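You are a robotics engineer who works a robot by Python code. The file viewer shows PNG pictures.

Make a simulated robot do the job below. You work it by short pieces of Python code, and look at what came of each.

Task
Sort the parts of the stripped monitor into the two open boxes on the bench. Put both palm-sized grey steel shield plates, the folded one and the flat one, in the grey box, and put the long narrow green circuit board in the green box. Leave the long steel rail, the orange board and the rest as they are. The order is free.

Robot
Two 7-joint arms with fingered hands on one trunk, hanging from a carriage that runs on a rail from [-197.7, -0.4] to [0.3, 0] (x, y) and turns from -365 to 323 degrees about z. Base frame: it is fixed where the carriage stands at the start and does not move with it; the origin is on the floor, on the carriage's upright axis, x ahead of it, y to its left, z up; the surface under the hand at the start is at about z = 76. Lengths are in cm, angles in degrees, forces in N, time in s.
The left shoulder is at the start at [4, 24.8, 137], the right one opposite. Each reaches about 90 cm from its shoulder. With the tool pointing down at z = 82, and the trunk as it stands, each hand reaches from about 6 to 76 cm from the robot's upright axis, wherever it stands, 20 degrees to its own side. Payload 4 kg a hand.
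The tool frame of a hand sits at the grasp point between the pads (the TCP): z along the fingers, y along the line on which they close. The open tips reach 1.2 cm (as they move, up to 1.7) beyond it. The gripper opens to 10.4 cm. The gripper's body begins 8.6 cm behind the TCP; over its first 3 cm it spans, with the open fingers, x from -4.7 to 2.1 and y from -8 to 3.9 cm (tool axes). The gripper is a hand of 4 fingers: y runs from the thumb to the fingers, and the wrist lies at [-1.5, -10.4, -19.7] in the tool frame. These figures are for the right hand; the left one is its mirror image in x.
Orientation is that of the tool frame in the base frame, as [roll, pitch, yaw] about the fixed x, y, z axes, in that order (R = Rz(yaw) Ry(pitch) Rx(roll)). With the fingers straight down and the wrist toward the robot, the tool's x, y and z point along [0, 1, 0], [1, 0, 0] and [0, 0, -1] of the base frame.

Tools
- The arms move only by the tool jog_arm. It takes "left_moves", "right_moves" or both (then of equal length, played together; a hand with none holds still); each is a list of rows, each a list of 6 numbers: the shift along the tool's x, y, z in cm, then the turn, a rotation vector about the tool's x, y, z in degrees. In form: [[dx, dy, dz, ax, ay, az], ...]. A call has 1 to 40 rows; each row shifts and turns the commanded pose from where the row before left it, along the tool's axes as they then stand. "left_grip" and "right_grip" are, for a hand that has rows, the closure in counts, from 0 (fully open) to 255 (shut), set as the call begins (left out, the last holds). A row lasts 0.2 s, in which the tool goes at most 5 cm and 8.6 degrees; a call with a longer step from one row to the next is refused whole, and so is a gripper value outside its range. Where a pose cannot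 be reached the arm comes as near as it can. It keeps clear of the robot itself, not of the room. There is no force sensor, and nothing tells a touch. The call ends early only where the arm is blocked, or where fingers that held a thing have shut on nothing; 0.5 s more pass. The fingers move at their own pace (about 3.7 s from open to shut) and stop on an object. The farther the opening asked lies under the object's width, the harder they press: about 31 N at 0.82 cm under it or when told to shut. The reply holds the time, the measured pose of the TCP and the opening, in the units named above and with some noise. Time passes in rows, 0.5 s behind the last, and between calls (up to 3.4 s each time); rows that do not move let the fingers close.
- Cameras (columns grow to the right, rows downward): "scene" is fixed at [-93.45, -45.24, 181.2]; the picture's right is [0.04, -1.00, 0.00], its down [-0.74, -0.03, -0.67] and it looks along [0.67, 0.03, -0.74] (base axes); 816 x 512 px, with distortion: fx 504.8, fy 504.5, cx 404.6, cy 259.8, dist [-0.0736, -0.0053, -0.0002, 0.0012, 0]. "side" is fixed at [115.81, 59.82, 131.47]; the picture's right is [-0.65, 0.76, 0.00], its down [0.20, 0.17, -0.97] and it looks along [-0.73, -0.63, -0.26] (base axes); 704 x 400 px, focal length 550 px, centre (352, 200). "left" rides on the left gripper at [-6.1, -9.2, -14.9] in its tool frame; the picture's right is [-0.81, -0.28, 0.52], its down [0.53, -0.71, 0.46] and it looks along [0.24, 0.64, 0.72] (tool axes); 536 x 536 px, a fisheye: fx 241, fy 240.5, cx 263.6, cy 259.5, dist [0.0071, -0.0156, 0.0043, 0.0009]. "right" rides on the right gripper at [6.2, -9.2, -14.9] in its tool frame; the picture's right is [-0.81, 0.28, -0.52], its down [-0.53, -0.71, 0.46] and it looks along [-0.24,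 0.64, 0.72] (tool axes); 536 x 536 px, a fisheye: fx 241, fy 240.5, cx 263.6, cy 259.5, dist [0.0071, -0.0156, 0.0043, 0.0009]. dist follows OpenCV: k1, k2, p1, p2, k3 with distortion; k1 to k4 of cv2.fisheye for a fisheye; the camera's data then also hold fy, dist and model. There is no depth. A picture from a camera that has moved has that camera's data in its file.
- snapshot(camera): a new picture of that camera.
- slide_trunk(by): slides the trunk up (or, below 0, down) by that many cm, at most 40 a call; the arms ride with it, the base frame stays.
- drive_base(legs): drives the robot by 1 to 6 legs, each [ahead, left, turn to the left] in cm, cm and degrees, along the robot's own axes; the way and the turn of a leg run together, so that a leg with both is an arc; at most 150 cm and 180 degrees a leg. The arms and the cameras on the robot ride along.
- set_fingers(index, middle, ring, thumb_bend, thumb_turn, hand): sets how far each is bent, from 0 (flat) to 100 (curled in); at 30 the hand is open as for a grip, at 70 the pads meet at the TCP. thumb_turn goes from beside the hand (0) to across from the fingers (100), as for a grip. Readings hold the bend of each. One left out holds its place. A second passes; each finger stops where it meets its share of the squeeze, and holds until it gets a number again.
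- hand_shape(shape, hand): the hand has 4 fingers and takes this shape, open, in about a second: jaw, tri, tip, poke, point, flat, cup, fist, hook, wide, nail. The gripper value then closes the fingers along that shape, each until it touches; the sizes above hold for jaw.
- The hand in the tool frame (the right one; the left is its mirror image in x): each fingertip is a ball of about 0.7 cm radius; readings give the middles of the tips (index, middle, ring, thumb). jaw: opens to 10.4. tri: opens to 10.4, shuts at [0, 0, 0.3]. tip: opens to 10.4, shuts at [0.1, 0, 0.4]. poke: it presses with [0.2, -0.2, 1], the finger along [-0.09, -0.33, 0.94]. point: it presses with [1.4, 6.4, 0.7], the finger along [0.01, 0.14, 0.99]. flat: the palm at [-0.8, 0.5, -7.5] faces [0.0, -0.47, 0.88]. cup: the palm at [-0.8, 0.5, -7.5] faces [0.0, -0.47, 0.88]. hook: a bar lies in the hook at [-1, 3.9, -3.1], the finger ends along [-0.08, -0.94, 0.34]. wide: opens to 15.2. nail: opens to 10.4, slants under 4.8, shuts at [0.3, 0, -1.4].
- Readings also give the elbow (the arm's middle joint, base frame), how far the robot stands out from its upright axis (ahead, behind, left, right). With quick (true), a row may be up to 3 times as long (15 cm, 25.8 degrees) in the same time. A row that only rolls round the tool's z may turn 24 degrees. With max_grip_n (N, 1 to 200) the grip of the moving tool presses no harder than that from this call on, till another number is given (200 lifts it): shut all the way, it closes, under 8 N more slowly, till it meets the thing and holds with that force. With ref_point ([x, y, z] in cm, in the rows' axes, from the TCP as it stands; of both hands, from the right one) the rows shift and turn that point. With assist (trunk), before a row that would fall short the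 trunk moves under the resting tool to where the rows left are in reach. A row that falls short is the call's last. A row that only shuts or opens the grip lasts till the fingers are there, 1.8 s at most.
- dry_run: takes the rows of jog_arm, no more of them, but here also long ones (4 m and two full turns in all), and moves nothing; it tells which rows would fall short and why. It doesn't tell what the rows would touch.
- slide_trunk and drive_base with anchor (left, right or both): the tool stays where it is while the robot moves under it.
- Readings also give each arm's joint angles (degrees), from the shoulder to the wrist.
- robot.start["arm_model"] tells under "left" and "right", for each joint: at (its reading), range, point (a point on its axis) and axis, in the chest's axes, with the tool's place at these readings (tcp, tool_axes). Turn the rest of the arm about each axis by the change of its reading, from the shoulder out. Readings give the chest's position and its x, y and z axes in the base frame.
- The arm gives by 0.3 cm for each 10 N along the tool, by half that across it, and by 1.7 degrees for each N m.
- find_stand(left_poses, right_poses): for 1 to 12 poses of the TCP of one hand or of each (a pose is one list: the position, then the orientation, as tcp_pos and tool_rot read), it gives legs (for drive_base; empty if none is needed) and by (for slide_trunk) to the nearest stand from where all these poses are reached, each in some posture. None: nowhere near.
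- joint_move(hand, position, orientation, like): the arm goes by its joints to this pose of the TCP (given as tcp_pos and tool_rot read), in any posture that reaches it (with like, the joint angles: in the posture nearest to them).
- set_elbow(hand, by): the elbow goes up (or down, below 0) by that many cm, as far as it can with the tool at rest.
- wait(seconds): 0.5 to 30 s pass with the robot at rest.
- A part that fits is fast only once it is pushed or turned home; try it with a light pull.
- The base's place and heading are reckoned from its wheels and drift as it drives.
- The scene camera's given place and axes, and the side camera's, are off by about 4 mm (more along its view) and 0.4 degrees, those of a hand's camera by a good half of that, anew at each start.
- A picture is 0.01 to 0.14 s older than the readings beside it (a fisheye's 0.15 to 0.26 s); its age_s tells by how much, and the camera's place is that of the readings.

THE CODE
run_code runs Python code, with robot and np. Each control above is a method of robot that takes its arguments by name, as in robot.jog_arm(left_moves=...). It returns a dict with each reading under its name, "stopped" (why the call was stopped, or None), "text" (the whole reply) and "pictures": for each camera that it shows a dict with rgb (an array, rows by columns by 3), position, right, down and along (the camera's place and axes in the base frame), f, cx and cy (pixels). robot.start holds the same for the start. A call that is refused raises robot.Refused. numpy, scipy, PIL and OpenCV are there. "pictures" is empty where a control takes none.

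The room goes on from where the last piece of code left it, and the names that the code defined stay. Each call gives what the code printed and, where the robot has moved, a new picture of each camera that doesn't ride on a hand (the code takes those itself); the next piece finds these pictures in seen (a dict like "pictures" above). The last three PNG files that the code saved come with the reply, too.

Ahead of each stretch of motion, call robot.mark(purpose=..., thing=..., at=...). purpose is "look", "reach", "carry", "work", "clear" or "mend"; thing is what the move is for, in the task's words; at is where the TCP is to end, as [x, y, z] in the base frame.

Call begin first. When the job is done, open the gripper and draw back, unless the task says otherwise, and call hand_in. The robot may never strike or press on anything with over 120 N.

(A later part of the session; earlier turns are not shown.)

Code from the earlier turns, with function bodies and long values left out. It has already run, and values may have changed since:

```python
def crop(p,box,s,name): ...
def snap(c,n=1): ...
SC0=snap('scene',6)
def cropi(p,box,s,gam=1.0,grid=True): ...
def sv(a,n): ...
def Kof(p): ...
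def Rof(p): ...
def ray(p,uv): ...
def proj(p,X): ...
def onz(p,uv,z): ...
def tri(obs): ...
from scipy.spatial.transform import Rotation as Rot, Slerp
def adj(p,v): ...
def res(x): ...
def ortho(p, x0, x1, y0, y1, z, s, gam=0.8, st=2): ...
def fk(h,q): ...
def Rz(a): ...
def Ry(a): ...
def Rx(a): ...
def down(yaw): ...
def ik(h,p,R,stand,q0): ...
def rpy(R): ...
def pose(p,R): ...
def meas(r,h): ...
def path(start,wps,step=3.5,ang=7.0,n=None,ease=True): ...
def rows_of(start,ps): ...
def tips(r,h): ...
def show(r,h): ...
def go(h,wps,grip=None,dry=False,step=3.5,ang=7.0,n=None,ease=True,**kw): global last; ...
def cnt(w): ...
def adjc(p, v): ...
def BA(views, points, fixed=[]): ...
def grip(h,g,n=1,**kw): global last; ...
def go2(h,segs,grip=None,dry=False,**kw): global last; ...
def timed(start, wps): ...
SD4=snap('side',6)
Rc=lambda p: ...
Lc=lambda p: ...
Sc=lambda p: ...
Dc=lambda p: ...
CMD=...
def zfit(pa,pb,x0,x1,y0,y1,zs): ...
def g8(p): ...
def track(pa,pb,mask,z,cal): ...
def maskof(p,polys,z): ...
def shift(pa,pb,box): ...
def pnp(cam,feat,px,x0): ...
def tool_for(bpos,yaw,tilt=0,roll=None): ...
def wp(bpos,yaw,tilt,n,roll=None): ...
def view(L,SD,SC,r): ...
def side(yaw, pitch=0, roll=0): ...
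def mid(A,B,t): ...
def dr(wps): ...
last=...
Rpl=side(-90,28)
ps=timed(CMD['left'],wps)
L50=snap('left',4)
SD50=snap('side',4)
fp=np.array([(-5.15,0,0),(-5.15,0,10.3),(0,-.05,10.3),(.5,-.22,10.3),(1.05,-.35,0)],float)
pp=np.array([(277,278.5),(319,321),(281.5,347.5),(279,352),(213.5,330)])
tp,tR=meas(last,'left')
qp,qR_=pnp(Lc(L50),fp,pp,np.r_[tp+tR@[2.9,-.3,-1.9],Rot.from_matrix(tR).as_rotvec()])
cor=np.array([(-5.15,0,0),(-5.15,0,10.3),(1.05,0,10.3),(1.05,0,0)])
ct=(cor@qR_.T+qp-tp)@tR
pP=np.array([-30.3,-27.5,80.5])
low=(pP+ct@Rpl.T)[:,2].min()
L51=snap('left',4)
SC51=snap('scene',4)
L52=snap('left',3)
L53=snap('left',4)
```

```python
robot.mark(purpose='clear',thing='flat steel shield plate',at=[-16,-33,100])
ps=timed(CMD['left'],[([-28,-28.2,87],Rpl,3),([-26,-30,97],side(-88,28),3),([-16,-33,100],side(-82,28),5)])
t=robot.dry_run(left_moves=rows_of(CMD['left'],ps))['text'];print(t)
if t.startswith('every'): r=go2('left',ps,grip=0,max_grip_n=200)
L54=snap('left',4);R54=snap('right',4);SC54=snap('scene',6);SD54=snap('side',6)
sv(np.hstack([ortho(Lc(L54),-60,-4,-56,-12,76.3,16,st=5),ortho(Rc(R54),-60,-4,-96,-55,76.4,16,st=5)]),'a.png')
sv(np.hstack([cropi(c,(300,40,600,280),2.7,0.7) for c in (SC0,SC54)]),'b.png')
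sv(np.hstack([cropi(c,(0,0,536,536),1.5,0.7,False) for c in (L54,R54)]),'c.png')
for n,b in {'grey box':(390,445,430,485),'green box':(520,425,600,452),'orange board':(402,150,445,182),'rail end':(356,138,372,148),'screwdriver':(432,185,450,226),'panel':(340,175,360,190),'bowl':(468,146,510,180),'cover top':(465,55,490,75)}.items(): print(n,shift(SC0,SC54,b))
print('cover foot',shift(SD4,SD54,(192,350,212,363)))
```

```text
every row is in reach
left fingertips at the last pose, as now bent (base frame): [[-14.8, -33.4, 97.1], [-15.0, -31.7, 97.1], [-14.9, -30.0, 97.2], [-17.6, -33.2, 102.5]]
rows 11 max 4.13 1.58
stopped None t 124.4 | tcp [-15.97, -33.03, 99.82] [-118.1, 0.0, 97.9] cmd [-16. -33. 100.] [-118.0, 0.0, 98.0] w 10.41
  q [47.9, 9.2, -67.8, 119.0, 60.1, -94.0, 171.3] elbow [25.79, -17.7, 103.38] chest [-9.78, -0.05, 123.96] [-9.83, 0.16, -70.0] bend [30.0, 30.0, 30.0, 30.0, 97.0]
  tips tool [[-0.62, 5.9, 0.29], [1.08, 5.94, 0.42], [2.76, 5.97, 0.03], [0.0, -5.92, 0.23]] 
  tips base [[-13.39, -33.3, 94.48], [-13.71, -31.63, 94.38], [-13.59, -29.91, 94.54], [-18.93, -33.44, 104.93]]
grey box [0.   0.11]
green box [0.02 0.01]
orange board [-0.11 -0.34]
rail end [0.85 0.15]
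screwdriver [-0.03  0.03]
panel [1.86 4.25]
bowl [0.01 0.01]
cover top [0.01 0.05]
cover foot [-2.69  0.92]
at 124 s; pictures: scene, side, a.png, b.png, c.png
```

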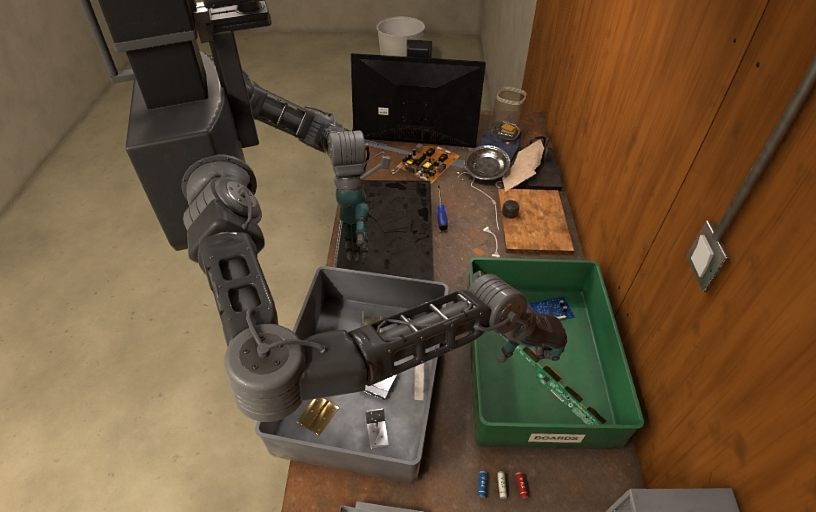

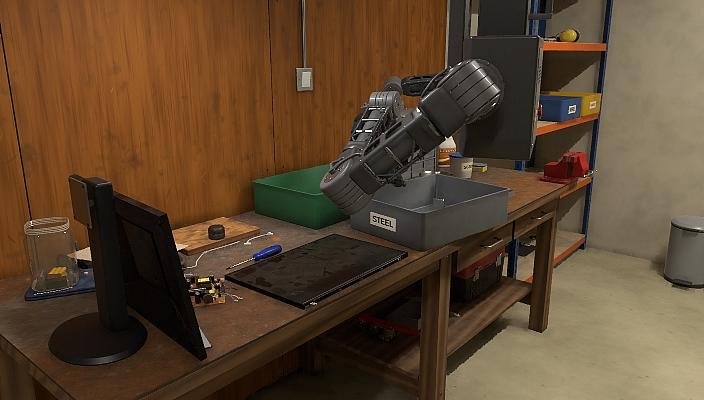

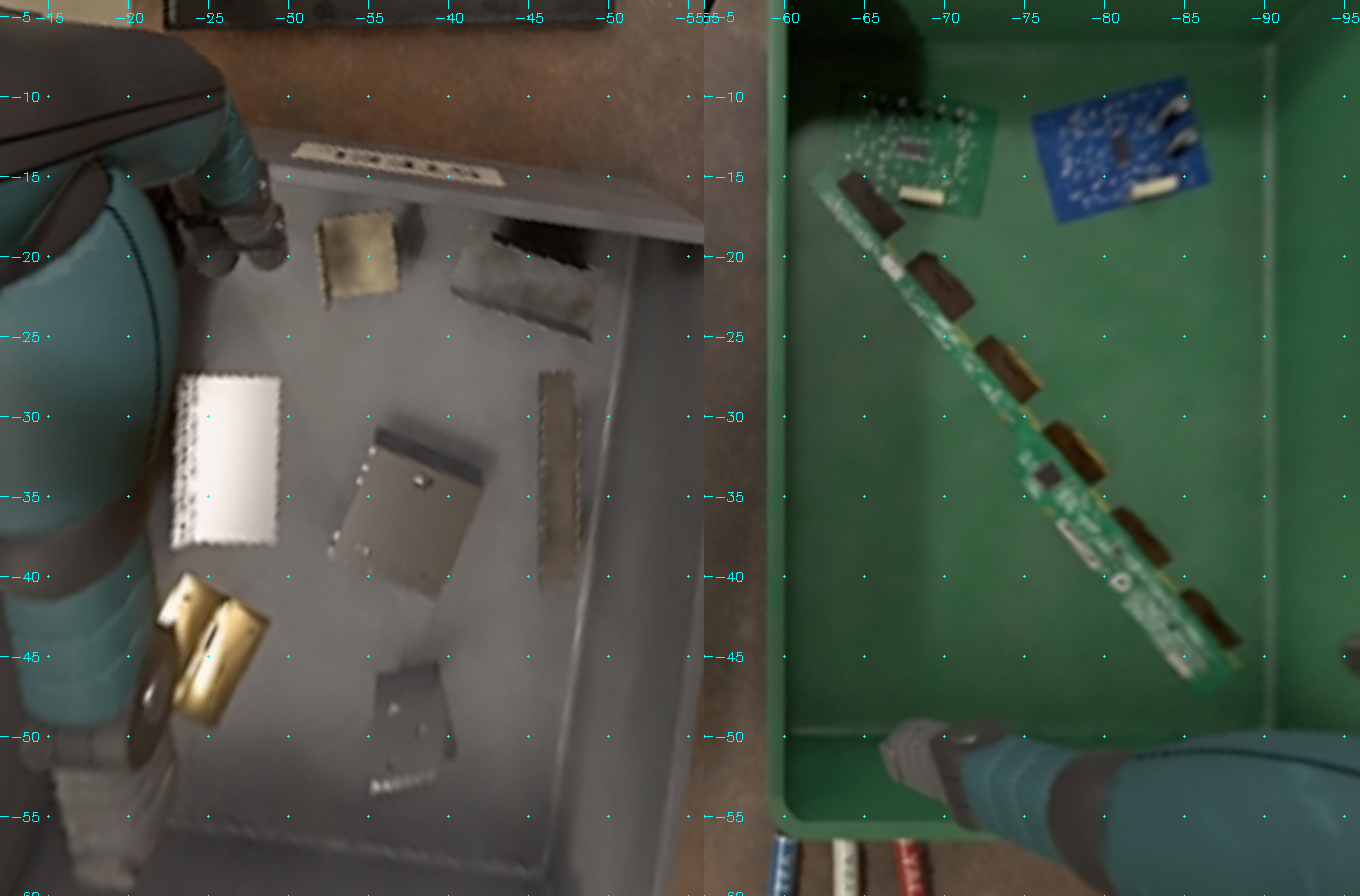

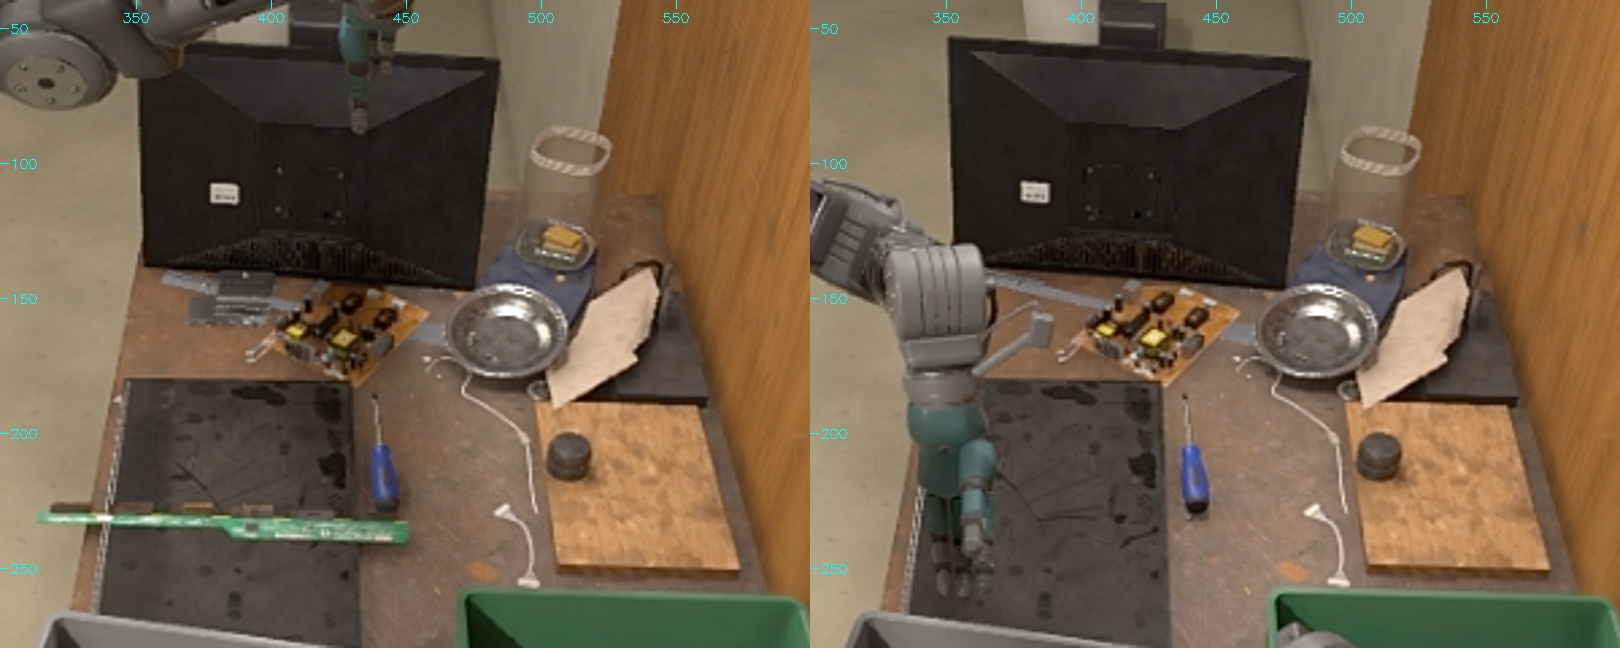

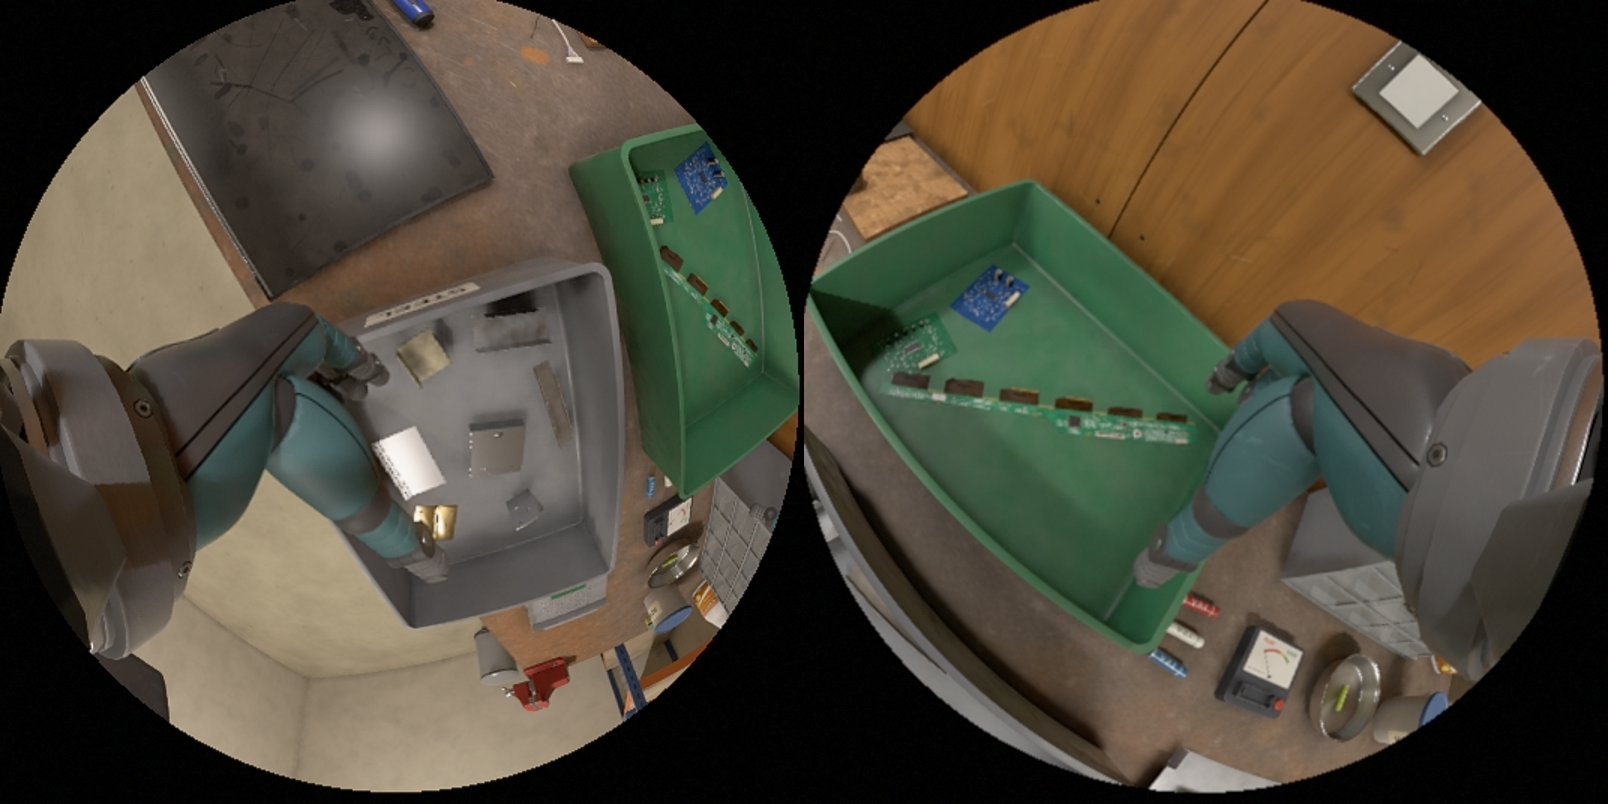

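Request:
hand_in()

```text
Handed in.
```

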